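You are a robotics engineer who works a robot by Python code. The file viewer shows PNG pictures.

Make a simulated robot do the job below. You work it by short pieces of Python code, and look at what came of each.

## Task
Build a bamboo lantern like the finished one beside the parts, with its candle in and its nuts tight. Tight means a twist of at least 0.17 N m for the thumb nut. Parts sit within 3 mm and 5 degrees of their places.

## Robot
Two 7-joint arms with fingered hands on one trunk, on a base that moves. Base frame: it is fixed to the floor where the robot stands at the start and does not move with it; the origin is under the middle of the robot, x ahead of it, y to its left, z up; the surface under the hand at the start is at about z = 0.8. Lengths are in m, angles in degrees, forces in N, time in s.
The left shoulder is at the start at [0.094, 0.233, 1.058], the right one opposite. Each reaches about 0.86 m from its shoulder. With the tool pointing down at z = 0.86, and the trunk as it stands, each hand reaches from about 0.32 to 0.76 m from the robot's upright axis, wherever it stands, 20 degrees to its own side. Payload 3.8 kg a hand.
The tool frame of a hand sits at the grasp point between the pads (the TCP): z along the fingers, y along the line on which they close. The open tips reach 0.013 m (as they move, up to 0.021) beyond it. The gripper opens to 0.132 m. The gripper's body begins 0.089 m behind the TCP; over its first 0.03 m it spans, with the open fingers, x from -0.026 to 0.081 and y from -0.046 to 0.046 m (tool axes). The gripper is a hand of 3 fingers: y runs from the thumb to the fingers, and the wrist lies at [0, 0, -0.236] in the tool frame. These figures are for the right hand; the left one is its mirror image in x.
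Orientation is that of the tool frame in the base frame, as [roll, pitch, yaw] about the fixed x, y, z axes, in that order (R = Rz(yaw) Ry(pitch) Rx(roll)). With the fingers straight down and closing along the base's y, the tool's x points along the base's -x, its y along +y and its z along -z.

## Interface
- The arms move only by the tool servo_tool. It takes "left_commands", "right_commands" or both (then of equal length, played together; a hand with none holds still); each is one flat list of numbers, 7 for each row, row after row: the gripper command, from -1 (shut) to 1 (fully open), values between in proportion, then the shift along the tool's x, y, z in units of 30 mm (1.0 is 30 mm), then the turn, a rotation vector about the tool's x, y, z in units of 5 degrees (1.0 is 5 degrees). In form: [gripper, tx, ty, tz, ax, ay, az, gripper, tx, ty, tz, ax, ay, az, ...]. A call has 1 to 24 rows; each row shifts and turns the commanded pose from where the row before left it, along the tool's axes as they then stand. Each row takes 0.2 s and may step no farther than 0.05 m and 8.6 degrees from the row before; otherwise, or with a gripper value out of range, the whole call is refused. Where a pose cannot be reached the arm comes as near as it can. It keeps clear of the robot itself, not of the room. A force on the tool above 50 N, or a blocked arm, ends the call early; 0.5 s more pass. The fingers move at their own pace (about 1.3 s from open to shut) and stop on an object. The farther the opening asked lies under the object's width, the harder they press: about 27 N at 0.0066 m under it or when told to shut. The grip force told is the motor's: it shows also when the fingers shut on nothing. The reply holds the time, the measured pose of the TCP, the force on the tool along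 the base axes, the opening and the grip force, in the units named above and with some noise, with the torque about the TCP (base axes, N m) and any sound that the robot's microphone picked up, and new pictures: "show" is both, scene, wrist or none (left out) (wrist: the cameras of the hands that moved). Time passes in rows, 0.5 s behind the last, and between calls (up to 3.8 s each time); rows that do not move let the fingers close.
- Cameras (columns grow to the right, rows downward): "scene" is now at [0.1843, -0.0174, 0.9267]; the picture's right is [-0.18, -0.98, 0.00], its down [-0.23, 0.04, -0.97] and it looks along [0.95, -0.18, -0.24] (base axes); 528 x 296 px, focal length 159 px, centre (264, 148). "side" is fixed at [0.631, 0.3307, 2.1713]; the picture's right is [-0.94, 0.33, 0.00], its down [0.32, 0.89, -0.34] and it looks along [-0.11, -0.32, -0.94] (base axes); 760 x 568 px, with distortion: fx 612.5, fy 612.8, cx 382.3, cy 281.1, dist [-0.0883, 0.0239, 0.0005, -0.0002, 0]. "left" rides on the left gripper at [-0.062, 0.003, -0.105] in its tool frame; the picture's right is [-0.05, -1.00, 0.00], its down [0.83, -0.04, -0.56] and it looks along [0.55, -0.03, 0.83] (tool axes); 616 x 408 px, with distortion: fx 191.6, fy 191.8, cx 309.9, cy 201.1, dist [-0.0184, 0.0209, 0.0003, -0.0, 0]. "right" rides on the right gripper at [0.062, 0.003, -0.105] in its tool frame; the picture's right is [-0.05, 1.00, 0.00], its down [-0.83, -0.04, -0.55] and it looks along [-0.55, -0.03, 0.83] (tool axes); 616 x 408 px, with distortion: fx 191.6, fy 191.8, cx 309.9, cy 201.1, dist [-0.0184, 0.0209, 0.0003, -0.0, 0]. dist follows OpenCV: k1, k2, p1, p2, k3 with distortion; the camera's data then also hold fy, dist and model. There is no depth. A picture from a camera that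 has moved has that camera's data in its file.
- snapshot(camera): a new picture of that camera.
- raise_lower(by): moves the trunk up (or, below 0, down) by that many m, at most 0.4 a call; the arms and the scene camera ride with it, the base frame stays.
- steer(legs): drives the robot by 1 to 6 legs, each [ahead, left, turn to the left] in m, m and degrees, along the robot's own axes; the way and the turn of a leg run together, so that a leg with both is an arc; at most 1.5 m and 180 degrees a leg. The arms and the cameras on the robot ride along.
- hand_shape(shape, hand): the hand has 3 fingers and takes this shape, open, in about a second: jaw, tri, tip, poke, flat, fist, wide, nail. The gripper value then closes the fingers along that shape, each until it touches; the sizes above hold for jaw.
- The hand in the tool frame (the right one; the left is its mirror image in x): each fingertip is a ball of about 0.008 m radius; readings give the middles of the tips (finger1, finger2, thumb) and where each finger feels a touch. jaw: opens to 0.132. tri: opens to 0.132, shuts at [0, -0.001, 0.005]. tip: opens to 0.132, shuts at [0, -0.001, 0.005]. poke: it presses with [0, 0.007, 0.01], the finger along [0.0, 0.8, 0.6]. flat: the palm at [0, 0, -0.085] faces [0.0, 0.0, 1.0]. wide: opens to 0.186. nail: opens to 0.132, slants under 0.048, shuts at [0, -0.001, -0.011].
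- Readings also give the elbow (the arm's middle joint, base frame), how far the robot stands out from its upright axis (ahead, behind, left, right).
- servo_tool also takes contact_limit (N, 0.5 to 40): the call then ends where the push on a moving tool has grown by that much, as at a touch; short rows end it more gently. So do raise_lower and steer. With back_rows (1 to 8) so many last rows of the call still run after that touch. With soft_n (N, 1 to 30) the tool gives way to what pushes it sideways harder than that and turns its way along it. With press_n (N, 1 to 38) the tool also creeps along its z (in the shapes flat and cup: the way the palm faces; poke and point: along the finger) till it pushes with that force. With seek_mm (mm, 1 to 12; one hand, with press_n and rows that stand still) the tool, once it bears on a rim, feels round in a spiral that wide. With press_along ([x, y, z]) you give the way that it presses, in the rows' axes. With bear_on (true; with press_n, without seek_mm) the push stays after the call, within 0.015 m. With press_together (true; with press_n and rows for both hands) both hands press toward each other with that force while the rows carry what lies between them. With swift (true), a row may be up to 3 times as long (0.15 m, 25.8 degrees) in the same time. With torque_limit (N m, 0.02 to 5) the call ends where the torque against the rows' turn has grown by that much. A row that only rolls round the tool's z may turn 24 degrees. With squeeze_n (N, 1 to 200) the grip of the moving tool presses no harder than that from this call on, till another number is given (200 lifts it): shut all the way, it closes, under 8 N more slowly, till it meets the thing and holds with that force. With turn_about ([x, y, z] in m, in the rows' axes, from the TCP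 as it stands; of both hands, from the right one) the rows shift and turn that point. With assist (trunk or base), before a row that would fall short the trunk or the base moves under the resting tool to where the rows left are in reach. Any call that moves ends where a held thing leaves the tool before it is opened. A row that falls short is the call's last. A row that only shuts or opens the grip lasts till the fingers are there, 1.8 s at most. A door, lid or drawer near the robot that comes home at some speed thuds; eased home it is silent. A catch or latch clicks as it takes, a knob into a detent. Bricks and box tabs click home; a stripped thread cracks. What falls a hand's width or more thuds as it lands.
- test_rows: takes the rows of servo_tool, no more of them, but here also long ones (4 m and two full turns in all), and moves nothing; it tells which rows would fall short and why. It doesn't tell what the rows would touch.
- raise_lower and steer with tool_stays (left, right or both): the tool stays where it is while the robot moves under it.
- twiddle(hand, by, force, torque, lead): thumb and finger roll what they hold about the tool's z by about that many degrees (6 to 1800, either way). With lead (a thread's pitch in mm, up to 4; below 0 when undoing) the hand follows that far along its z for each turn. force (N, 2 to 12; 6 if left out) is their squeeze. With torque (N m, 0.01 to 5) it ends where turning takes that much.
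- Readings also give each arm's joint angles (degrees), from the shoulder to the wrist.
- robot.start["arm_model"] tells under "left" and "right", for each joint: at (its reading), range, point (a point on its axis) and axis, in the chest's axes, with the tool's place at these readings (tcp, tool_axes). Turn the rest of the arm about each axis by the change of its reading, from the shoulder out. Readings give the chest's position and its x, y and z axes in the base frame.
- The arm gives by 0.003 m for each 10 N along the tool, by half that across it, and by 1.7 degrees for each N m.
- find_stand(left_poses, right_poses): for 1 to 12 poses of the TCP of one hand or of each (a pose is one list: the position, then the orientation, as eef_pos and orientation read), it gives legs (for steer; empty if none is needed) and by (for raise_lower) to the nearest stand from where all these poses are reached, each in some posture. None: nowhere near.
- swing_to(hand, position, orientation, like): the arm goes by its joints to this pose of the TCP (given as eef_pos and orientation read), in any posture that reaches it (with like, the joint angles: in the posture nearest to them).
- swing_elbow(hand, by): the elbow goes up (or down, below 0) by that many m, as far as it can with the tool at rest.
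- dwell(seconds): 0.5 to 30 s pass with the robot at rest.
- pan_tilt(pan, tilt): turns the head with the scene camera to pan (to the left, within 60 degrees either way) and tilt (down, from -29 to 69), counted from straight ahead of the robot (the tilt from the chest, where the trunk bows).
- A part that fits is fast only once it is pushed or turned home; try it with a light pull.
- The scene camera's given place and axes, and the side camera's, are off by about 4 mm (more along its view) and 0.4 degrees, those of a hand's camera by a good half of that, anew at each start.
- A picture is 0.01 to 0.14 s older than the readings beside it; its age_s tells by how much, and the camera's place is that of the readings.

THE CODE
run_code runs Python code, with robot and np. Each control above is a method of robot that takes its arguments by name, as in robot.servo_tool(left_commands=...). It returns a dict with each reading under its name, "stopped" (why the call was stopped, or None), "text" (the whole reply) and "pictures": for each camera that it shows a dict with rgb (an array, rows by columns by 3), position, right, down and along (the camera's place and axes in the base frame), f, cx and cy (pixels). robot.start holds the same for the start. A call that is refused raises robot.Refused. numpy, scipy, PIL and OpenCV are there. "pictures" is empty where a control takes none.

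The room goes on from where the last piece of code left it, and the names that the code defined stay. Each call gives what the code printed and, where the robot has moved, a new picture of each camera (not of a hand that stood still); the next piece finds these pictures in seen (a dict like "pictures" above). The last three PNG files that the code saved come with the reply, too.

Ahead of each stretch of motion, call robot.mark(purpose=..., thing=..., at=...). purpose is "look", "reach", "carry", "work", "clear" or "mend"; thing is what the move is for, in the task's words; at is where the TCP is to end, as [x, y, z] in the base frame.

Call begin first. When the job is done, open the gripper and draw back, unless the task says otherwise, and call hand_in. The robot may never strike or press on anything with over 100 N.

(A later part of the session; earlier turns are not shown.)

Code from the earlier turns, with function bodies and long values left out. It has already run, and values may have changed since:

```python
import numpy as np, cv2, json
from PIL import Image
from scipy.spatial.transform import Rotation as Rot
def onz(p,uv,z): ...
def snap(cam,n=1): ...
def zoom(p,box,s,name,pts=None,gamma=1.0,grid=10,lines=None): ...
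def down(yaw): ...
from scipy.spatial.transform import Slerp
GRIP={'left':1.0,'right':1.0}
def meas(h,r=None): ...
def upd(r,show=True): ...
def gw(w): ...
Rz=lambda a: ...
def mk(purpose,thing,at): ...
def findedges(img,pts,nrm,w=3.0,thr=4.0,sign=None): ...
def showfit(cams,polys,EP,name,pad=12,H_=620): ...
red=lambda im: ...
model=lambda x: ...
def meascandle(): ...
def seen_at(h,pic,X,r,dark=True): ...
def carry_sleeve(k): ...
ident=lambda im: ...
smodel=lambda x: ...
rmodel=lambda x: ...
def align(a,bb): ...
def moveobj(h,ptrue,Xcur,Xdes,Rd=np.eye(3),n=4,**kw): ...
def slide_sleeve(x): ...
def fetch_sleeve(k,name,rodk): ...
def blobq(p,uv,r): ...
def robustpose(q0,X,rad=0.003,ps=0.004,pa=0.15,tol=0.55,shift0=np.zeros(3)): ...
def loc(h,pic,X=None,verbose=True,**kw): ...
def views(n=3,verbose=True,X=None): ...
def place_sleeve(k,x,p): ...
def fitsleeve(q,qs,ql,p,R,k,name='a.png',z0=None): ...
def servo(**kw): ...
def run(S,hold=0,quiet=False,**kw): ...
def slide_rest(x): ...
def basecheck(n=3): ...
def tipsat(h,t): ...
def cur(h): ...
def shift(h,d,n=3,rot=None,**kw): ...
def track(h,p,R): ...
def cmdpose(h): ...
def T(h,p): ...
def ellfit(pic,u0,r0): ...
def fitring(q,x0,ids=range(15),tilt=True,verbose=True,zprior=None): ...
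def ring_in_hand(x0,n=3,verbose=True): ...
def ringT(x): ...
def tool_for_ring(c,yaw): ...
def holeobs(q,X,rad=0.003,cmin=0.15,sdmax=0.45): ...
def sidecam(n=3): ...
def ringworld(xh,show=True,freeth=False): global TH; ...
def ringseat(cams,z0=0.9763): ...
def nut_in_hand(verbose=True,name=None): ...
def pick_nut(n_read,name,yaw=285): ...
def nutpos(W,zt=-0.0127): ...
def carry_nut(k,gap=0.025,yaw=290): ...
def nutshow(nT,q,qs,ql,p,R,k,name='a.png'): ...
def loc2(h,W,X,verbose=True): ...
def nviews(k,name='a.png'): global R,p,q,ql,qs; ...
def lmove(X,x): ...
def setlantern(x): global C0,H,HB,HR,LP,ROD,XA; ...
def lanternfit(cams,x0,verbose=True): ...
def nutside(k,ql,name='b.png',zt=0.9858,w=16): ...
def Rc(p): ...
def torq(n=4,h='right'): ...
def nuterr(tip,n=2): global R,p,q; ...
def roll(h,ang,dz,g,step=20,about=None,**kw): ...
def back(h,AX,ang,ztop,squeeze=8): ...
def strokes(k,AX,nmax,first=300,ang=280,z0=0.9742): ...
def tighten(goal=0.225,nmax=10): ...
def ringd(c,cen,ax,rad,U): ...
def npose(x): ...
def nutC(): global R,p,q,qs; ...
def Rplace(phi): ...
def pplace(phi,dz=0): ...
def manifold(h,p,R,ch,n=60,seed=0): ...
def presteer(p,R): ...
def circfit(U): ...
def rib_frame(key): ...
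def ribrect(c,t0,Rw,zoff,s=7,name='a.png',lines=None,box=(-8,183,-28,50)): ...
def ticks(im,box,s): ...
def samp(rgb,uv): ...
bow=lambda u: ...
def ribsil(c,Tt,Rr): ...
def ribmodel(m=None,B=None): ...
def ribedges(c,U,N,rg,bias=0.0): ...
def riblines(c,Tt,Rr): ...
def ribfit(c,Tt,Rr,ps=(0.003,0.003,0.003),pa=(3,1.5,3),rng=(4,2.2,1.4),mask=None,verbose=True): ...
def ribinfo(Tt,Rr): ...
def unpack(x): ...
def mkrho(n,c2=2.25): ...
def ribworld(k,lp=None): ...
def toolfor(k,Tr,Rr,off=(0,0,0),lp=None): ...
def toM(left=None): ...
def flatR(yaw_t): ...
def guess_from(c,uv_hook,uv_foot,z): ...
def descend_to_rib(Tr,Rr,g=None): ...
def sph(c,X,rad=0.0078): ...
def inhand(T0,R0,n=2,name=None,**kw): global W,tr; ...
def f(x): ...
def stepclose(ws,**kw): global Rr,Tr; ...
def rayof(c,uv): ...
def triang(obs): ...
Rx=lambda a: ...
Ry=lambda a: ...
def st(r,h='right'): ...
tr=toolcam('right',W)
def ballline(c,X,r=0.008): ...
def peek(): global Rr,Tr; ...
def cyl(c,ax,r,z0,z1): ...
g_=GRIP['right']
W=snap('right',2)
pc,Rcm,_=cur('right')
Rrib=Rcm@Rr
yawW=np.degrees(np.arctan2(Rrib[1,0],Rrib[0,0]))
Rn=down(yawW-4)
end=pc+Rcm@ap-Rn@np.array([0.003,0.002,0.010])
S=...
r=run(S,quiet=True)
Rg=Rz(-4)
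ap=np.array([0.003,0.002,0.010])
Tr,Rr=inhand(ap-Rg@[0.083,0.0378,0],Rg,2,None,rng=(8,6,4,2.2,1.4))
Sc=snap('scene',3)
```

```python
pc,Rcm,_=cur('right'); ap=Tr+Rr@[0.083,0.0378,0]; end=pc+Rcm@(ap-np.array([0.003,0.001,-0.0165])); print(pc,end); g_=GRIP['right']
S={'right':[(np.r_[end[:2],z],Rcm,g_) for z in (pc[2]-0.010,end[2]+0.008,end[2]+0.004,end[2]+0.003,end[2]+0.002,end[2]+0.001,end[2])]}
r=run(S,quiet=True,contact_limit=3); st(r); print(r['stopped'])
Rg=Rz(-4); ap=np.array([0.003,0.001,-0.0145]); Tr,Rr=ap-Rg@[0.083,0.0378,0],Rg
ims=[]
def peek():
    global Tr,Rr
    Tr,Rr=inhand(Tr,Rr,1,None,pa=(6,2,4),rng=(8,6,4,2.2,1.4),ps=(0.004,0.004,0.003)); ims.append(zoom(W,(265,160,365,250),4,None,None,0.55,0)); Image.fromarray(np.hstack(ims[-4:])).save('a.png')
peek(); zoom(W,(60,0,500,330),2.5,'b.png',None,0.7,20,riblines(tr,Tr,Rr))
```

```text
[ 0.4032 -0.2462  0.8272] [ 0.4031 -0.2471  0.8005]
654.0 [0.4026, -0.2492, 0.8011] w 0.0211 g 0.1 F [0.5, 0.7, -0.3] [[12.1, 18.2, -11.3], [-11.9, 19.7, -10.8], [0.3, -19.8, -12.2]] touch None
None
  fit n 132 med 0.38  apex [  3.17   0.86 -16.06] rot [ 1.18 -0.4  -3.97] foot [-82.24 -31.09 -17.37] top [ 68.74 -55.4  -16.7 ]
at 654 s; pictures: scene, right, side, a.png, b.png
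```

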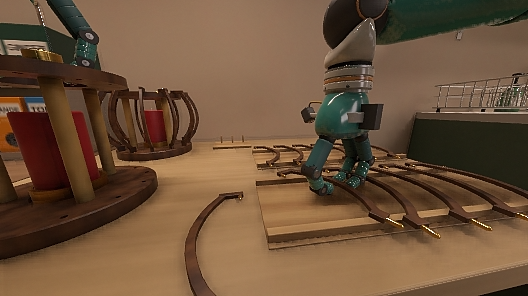

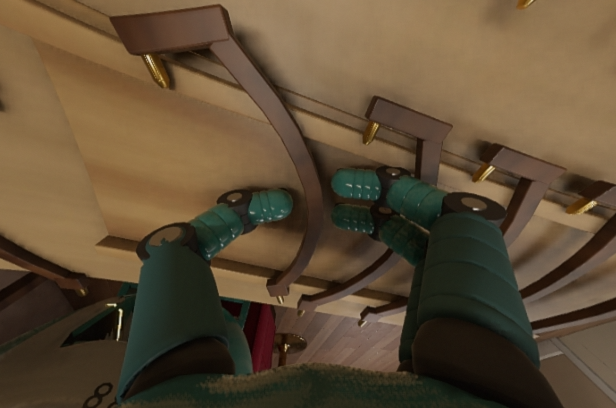

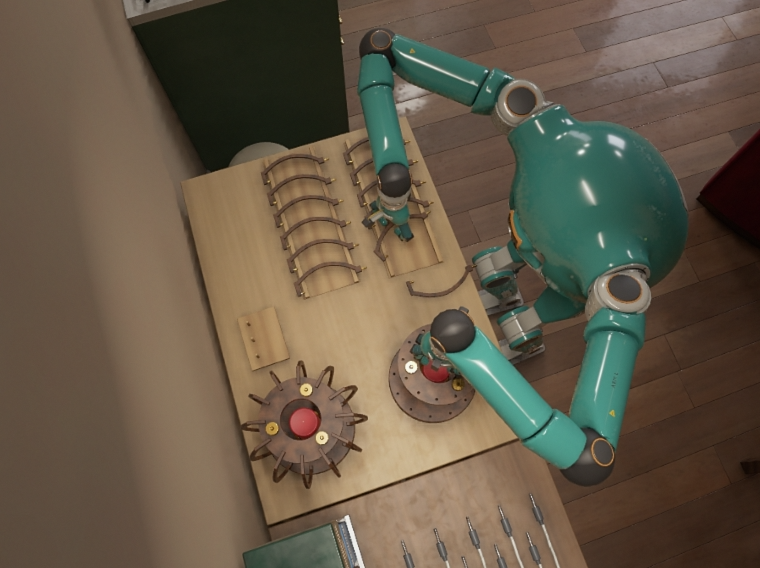

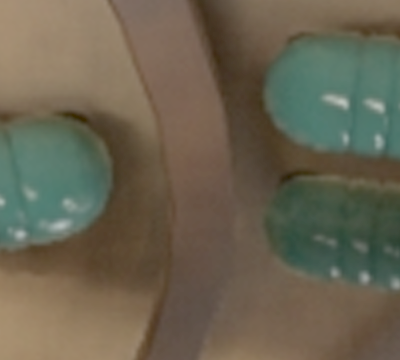

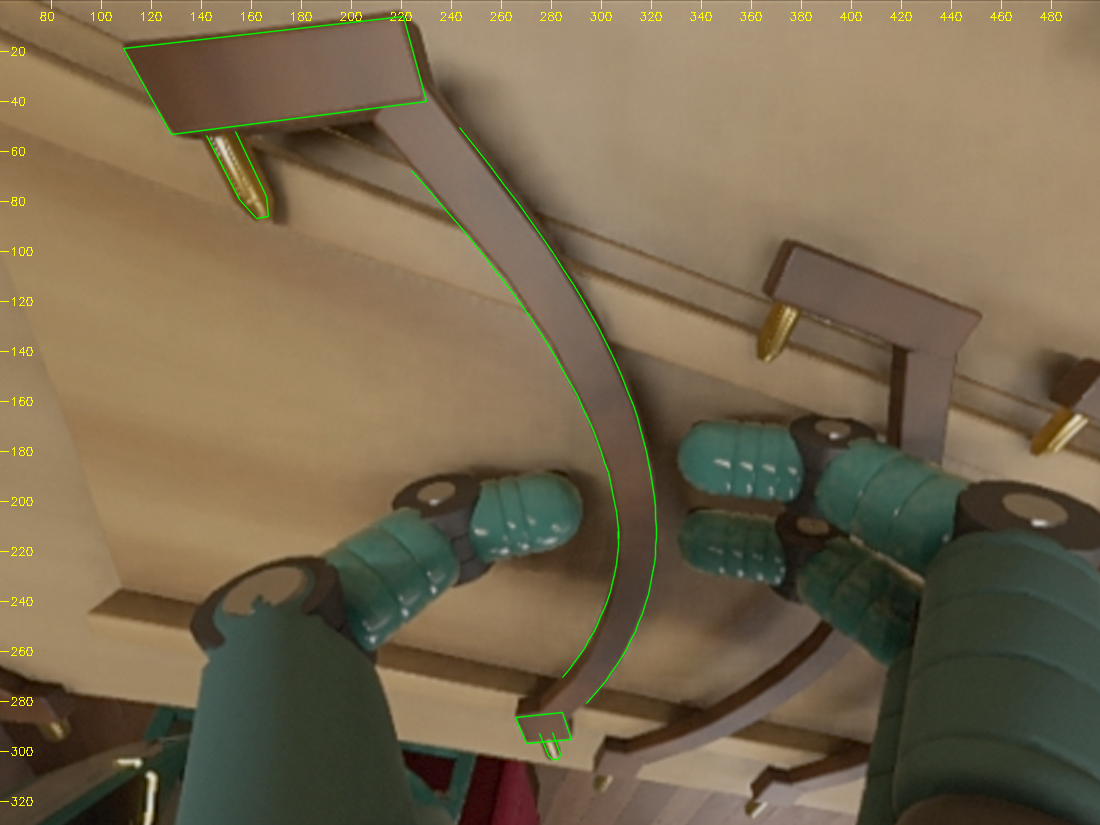

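```python
pc,Rcm,_=cur('right'); end=pc+Rcm@np.array([0,0.001,-0.0007])
gs=[0.017,0.013,0.009,0.006,0.003]
r=run({'right':[(end,Rcm,gw(g_)) for g_ in gs]},quiet=True,squeeze_n=4); st(r); peek()
r=upd(robot.dwell(seconds=0.7),False); st(r); peek(); print(r['right_mean force'])
zoom(W,(60,0,500,330),2.5,'b.png',None,0.7,20,riblines(tr,Tr,Rr)); zoom(W,(270,160,360,250),11,'c.png',None,0.55,10)
```

```text
657.3 [0.4033, -0.2489, 0.802] w 0.0052 g 3.4 F [-0.5, 0.7, 2.0] [[12.5, 10.3, -11.5], [-12.3, 9.8, -11.0], [0.0, -10.3, -13.3]] touch None
  fit n 106 med 0.31  apex [  4.09   0.12 -13.99] rot [ 9.21  0.94 -3.67] foot [-81.19 -31.94 -18.24] top [ 69.88 -55.04 -23.71]
658.0 [0.4032, -0.2489, 0.8022] w 0.0058 g 4.1 F [0.2, 0.1, 1.9] [[12.5, 10.3, -11.5], [-12.3, 9.8, -11.0], [0.0, -10.3, -13.3]] touch None
  fit n 106 med 0.26  apex [  4.9   -0.17 -12.34] rot [15.87  2.05 -5.78] foot [-81.57 -28.5  -18.5 ] top [ 68.43 -56.09 -29.74]
[-0.23, 0.23, 1.55]
at 658 s; pictures: scene, right, side, a.png, b.png, c.png
```

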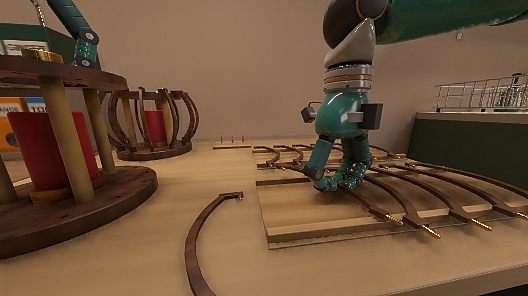

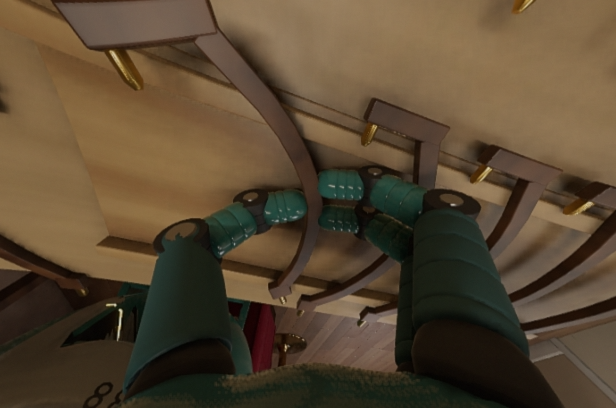

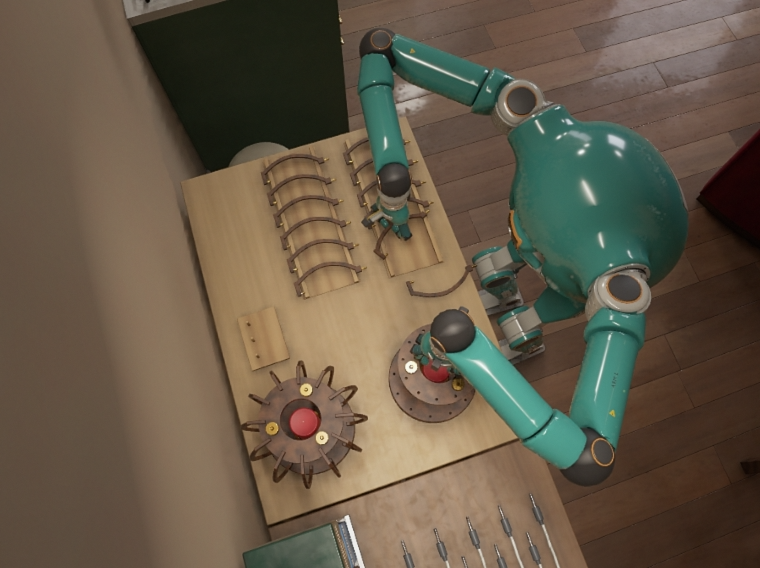

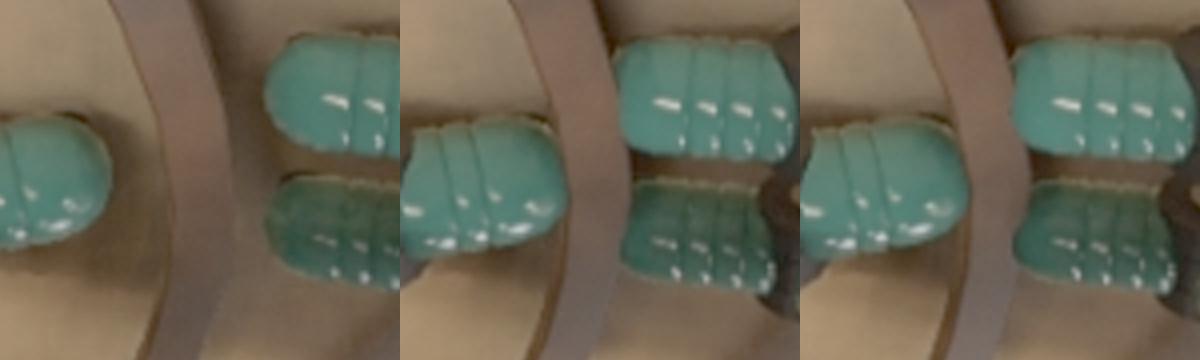

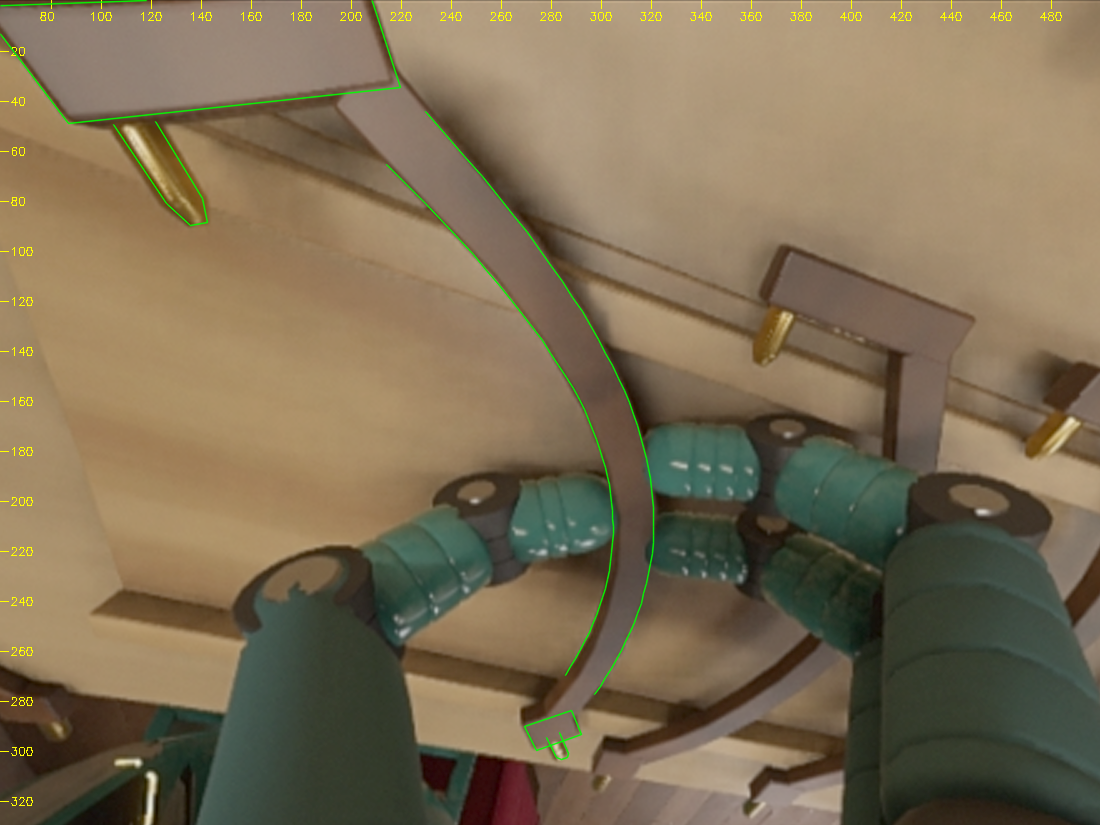

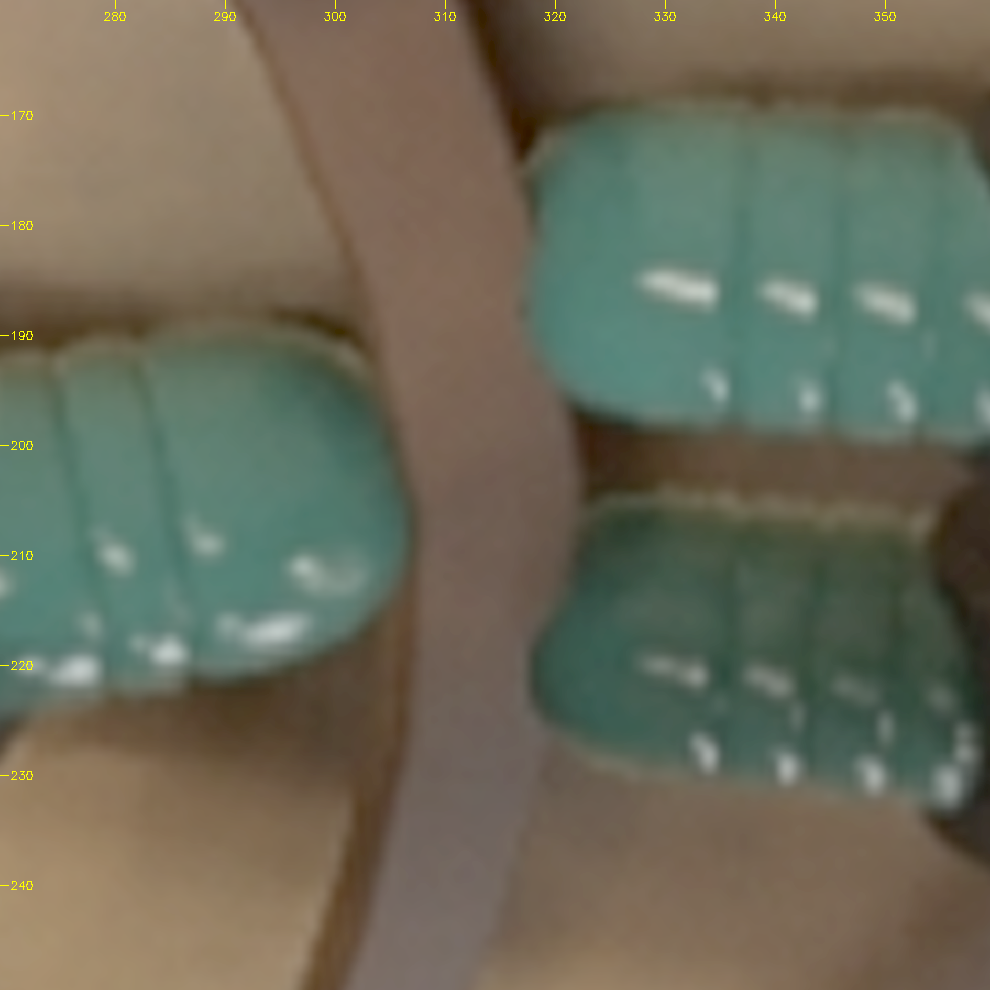

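```python
pc,Rcm,_=cur('right'); mk('carry','second rib',pc+[0,0,0.006]); g_=GRIP['right']
r=run({'right':[(pc+[0,0,0.003],Rcm,g_),(pc+[0,0,0.006],Rcm,g_)]},quiet=True); st(r); print(r['stopped']); peek()
zoom(W,(60,0,500,330),2.5,'b.png',None,0.7,20,riblines(tr,Tr,Rr))
Sc=snap('scene',3); zoom(Sc,(275,140,425,240),7,'c.png',None,0.6,20)
```

```text
658.9 [0.4042, -0.2501, 0.8071] w 0.0039 g 3.9 F [-0.1, -0.4, -0.3] [[12.5, 10.3, -11.5], [-12.1, 9.1, -11.1], [0.2, -10.6, -11.9]] touch [None, None, [1.5, -4.3, -4.6]]
None
  fit n 91 med 0.27  apex [ 2.84 -0.33 -9.72] rot [30.55  4.5  -3.7 ] foot [-82.84 -29.41 -21.2 ] top [ 67.56 -47.51 -42.12]
at 659 s; pictures: scene, right, side, a.png, b.png, c.png
```

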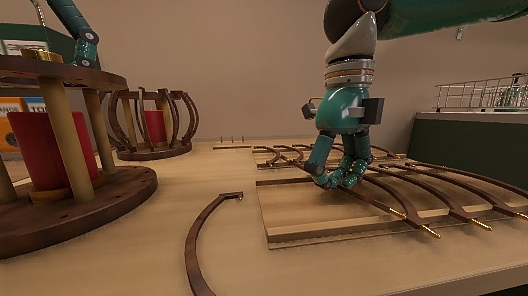

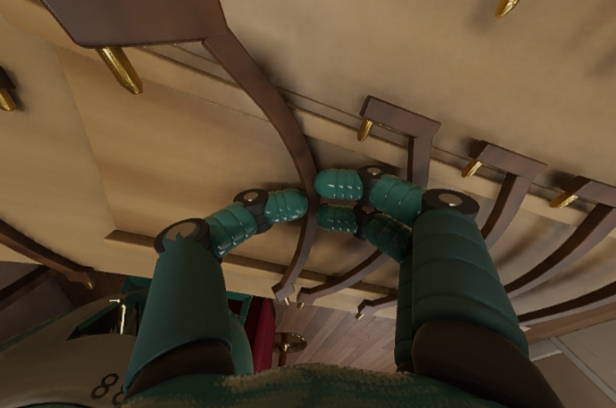

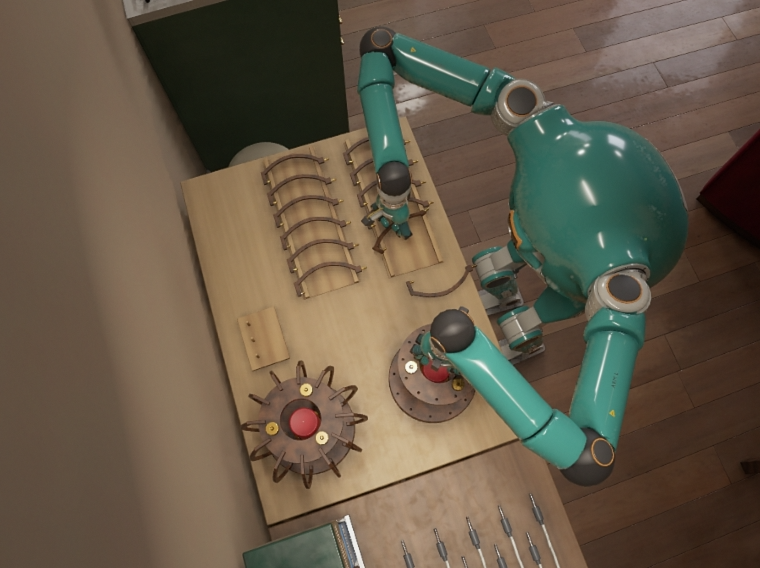

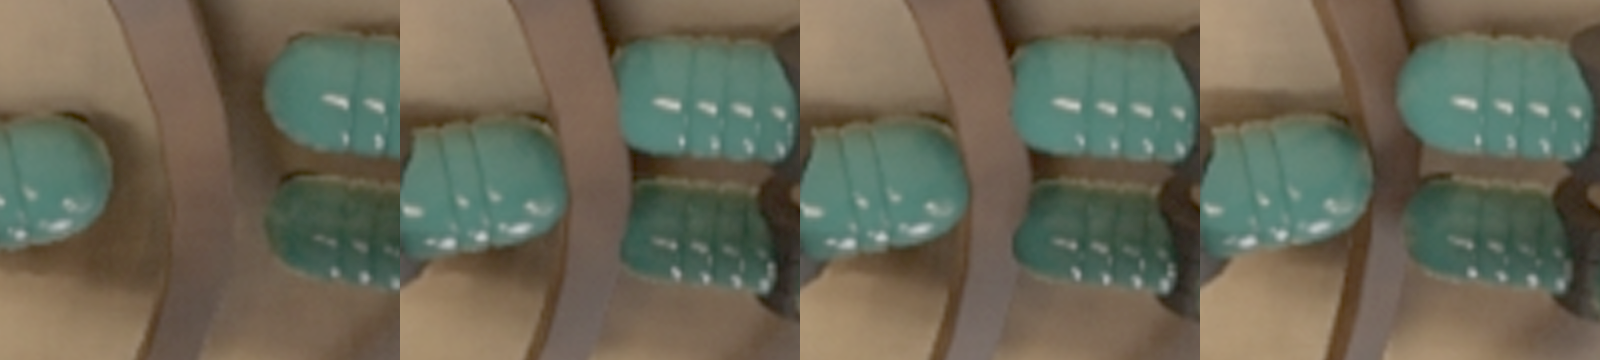

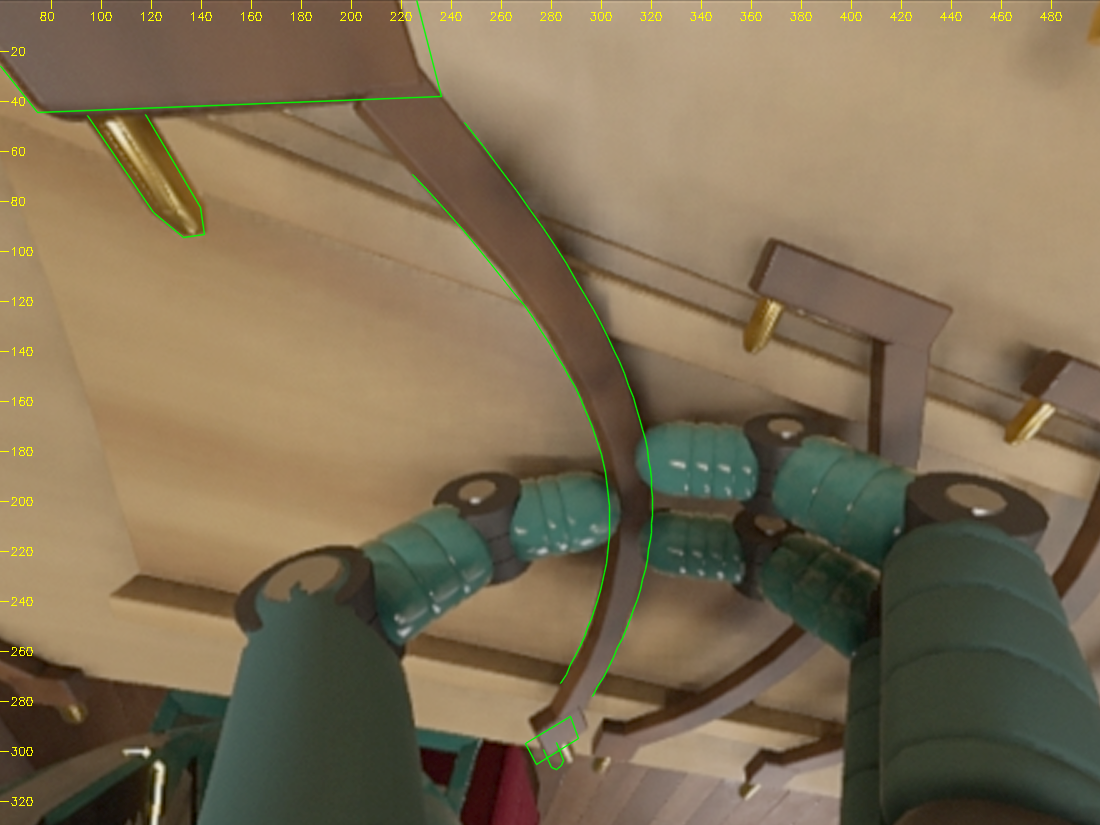

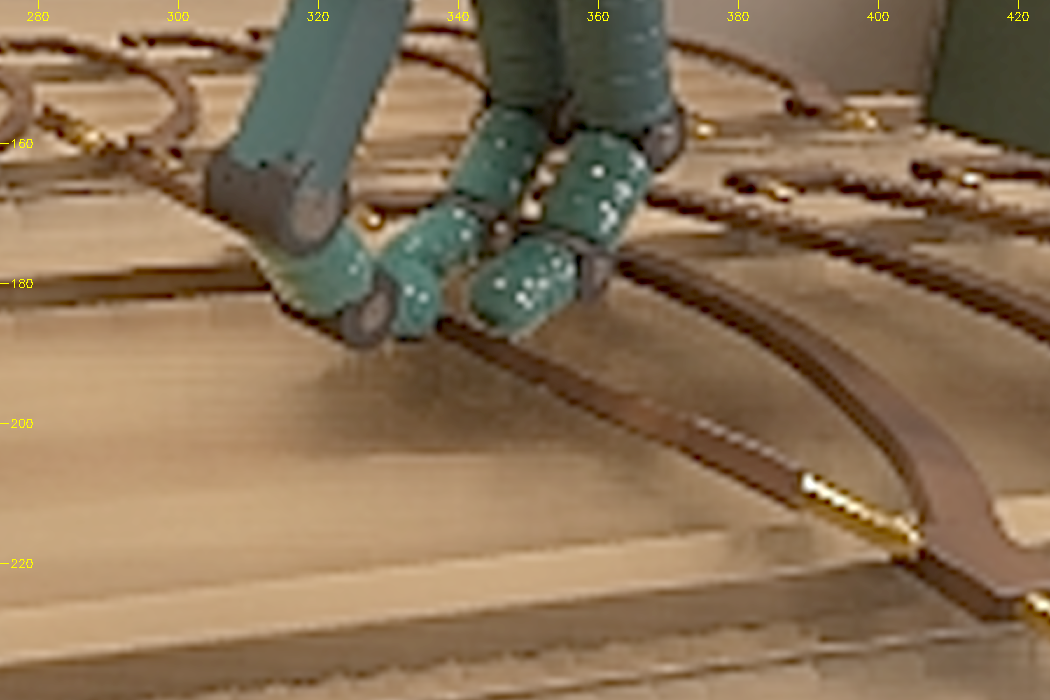

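```python
pc,Rcm,_=cur('right'); mk('mend','second rib',pc-[0,0,0.002]); g_=GRIP['right']
r=run({'right':[(pc-[0,0,0.002],Rcm,g_),(pc-[0,0,0.002],Rcm,gw(0.008)),(pc-[0,0,0.002],Rcm,gw(0.013)),(pc-[0,0,0.002],Rcm,gw(0.018)),(pc-[0,0,0.002],Rcm,gw(0.018))]},quiet=True); st(r)
Rg=Rz(-5); ap=np.array([0.004,0.000,-0.011]); 
Tr,Rr=inhand(ap-Rg@[0.083,0.0378,0],Rg,2,None,pa=(4,2,5),rng=(14,10,6,4,2.2,1.4),ps=(0.006,0.006,0.003))
zoom(W,(60,0,500,330),2.5,'b.png',None,0.7,20,riblines(tr,Tr,Rr))
```

```text
660.8 [0.403, -0.2496, 0.805] w 0.0169 g 0.0 F [0.3, 0.0, -0.5] [[11.8, 16.1, -10.6], [-11.6, 16.2, -10.5], [0.3, -18.1, -11.2]] touch None
  fit n 130 med 0.29  apex [  5.93  -1.06 -13.2 ] rot [-0.08 -0.01 -8.86] foot [-81.9  -25.63 -13.17] top [ 66.45 -62.71 -13.11]
at 661 s; pictures: scene, right, side, b.png
```

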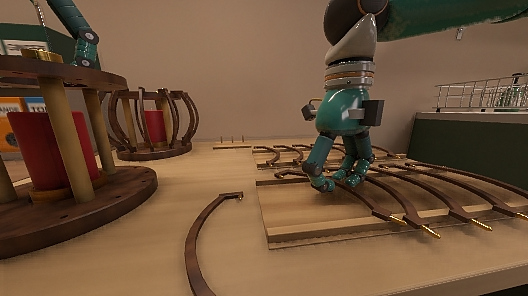

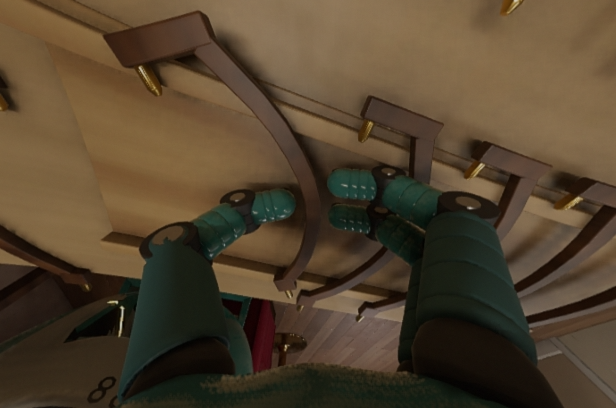

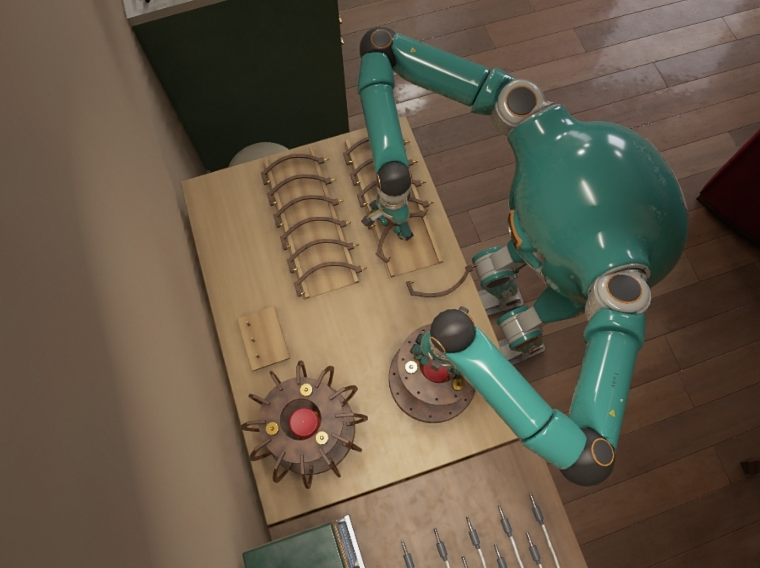

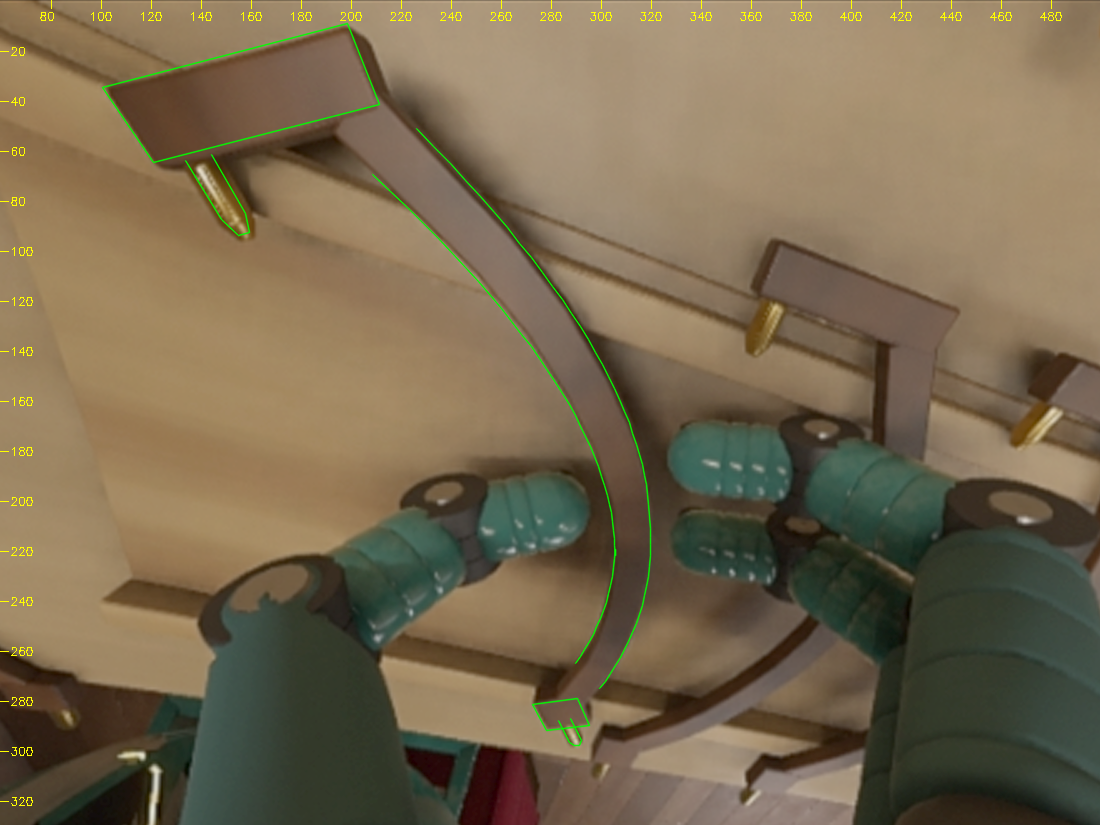

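```python
pc,Rcm,_=cur('right'); Rrib=Rcm@Rr; yawW=np.degrees(np.arctan2(Rrib[1,0],Rrib[0,0])); Rn=down(yawW-7)@Rx(-7); ap=Tr+Rr@[0.083,0.0378,0]
end=pc+Rcm@ap-Rn@np.array([0.0065,-0.0008,-0.0135]); print(yawW,pc,end); g_=gw(0.018); mk('reach','second rib',end-[0,0,0.003])
sl=Slerp([0,1],Rot.from_matrix([Rcm,Rn]))
S={'right':[(0.5*(pc+end),sl(0.5).as_matrix(),g_),(end,Rn,g_)]+[(end-[0,0,0.001*k],Rn,g_) for k in range(1,7)]}
r=run(S,quiet=True,contact_limit=3); st(r); print(r['stopped'])
Rg=Rz(-7)@Rx(7); ap=np.array([0.0065,-0.0005,-0.0165]); Tr,Rr=ap-Rg@[0.083,0.0378,0],Rg
ims=[]; peek(); zoom(W,(60,0,500,330),2.5,'b.png',None,0.7,20,riblines(tr,Tr,Rr))
Sc=snap('scene',3); zoom(Sc,(275,140,425,240),7,'c.png',None,0.6,20)
```

```text
28.42446208860028 [ 0.4035 -0.248   0.8052] [ 0.4035 -0.2497  0.8051]
663.0 [0.4029, -0.2495, 0.8016] w 0.0173 g 0.1 F [0.1, -0.4, 0.8] [[11.8, 16.1, -10.6], [-11.6, 16.2, -10.5], [0.3, -18.1, -11.2]] touch [None, None, [0.3, -19.1, -2.9]]
stopped in row 8 (right hand): the force on the tool changed by as much as was asked; the commanded pose now lies on the row's line, as far along as the tool got
  fit n 131 med 0.27  apex [  6.31   0.08 -15.96] rot [ 6.47  0.54 -7.15] foot [-80.76 -26.91 -18.83] top [ 68.63 -59.36 -22.87]
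at 663 s; pictures: scene, right, side, a.png, b.png, c.png
```

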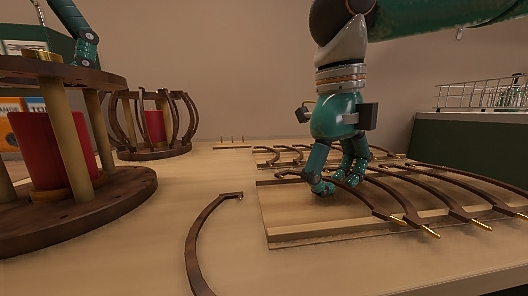

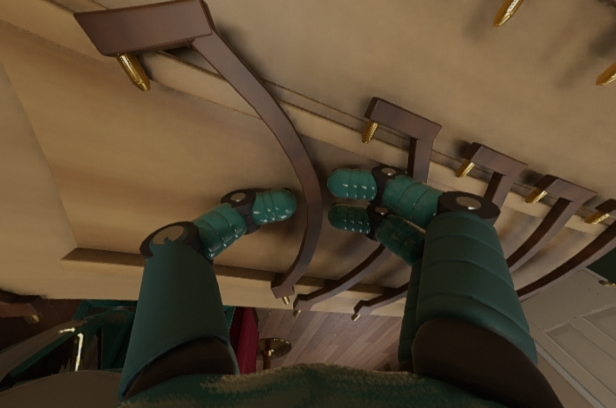

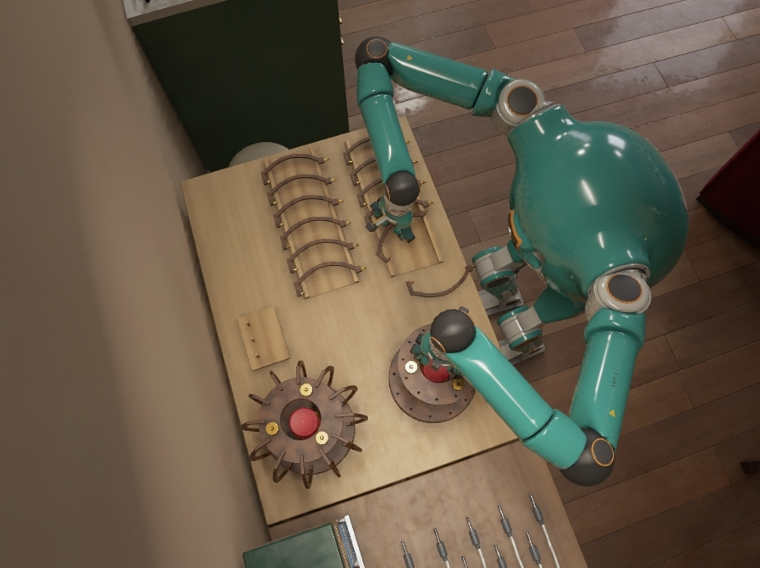

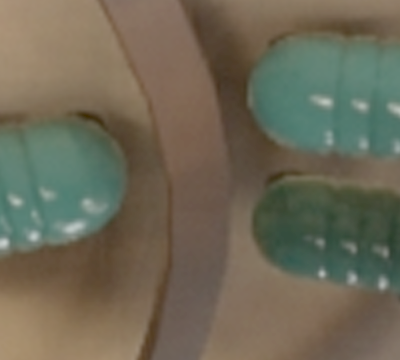

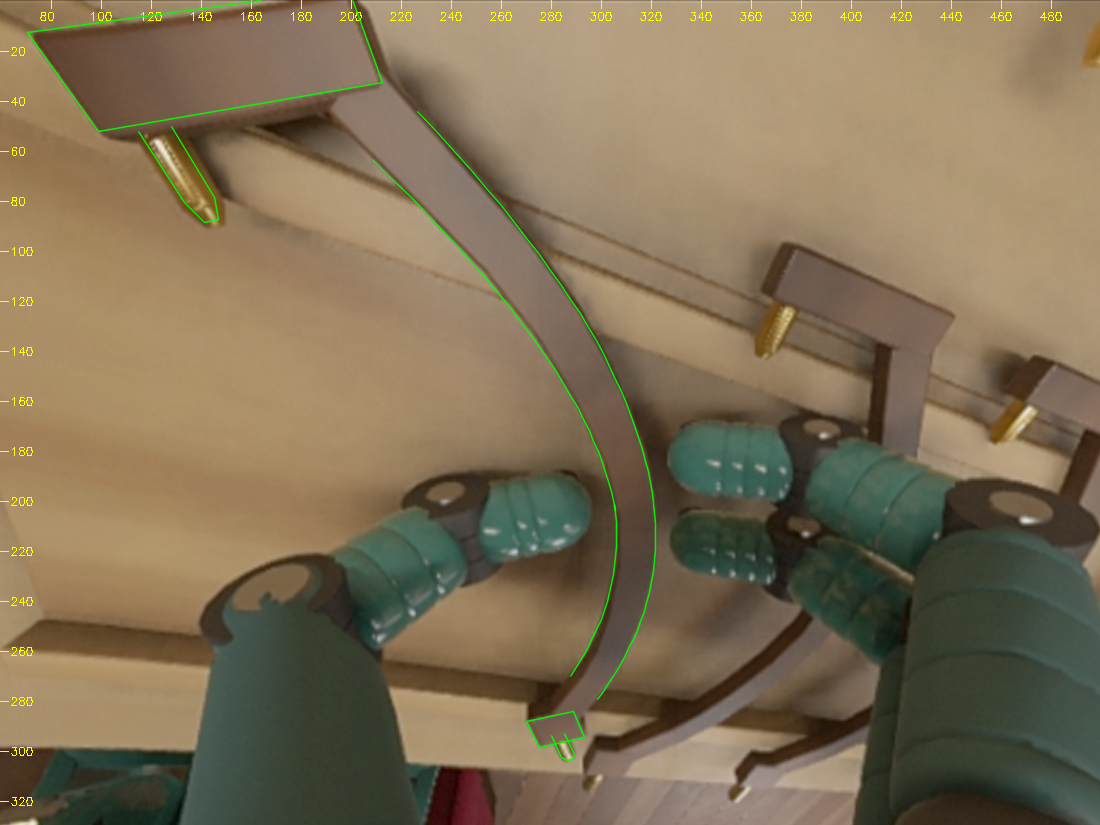

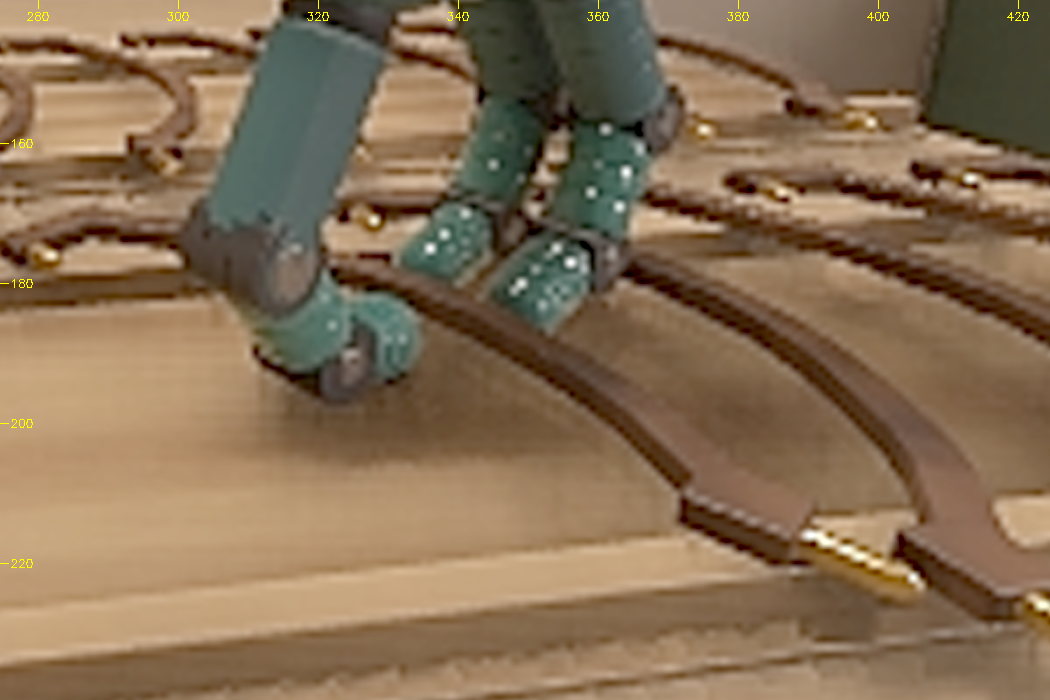

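```python
pc,Rcm,_=cur('right'); print(pc,meas('right')[0])
gs=[0.014,0.011,0.008,0.005,0.002]
r=run({'right':[(pc-[0,0,0.0016*min(1,(k+1)/3)],Rcm,gw(g_)) for k,g_ in enumerate(gs)]},quiet=True,squeeze_n=4); st(r); peek(); print(r.get('right_mean force'))
r=upd(robot.dwell(seconds=0.6),False); st(r); peek(); print(r['right_mean force'])
zoom(W,(60,0,500,330),2.5,'b.png',None,0.7,20,riblines(tr,Tr,Rr)); zoom(W,(270,160,360,250),11,'c.png',None,0.55,10)
```

```text
[ 0.4033 -0.2516  0.8024] [ 0.4029 -0.2495  0.8016]
666.0 [0.4019, -0.2489, 0.8021] w 0.0 g 3.0 F [-0.7, 1.6, 6.4] [[11.8, 8.0, -8.9], [-12.2, 8.8, -8.5], [-0.1, -8.8, -12.3]] touch None
  fit n 73 med 0.33  apex [  7.1    0.69 -16.37] rot [ 8.66  0.91 -6.3 ] foot [-79.56 -27.48 -20.02] top [ 70.27 -57.5  -25.74]
[0.12, 0.06, 1.5]
666.6 [0.4024, -0.2501, 0.8011] w 0.0 g 3.3 F [-1.1, 1.1, 3.6] [[11.7, 7.7, -9.8], [-11.7, 8.5, -10.5], [-0.1, -9.5, -13.5]] touch None
  fit n 99 med 0.18  apex [  6.66  -0.19 -15.2 ] rot [17.03  1.7  -6.54] foot [-80.18 -27.15 -22.37] top [ 69.47 -56.66 -33.38]
[-0.43, 0.22, 2.58]
at 667 s; pictures: scene, right, side, a.png, b.png, c.png
```

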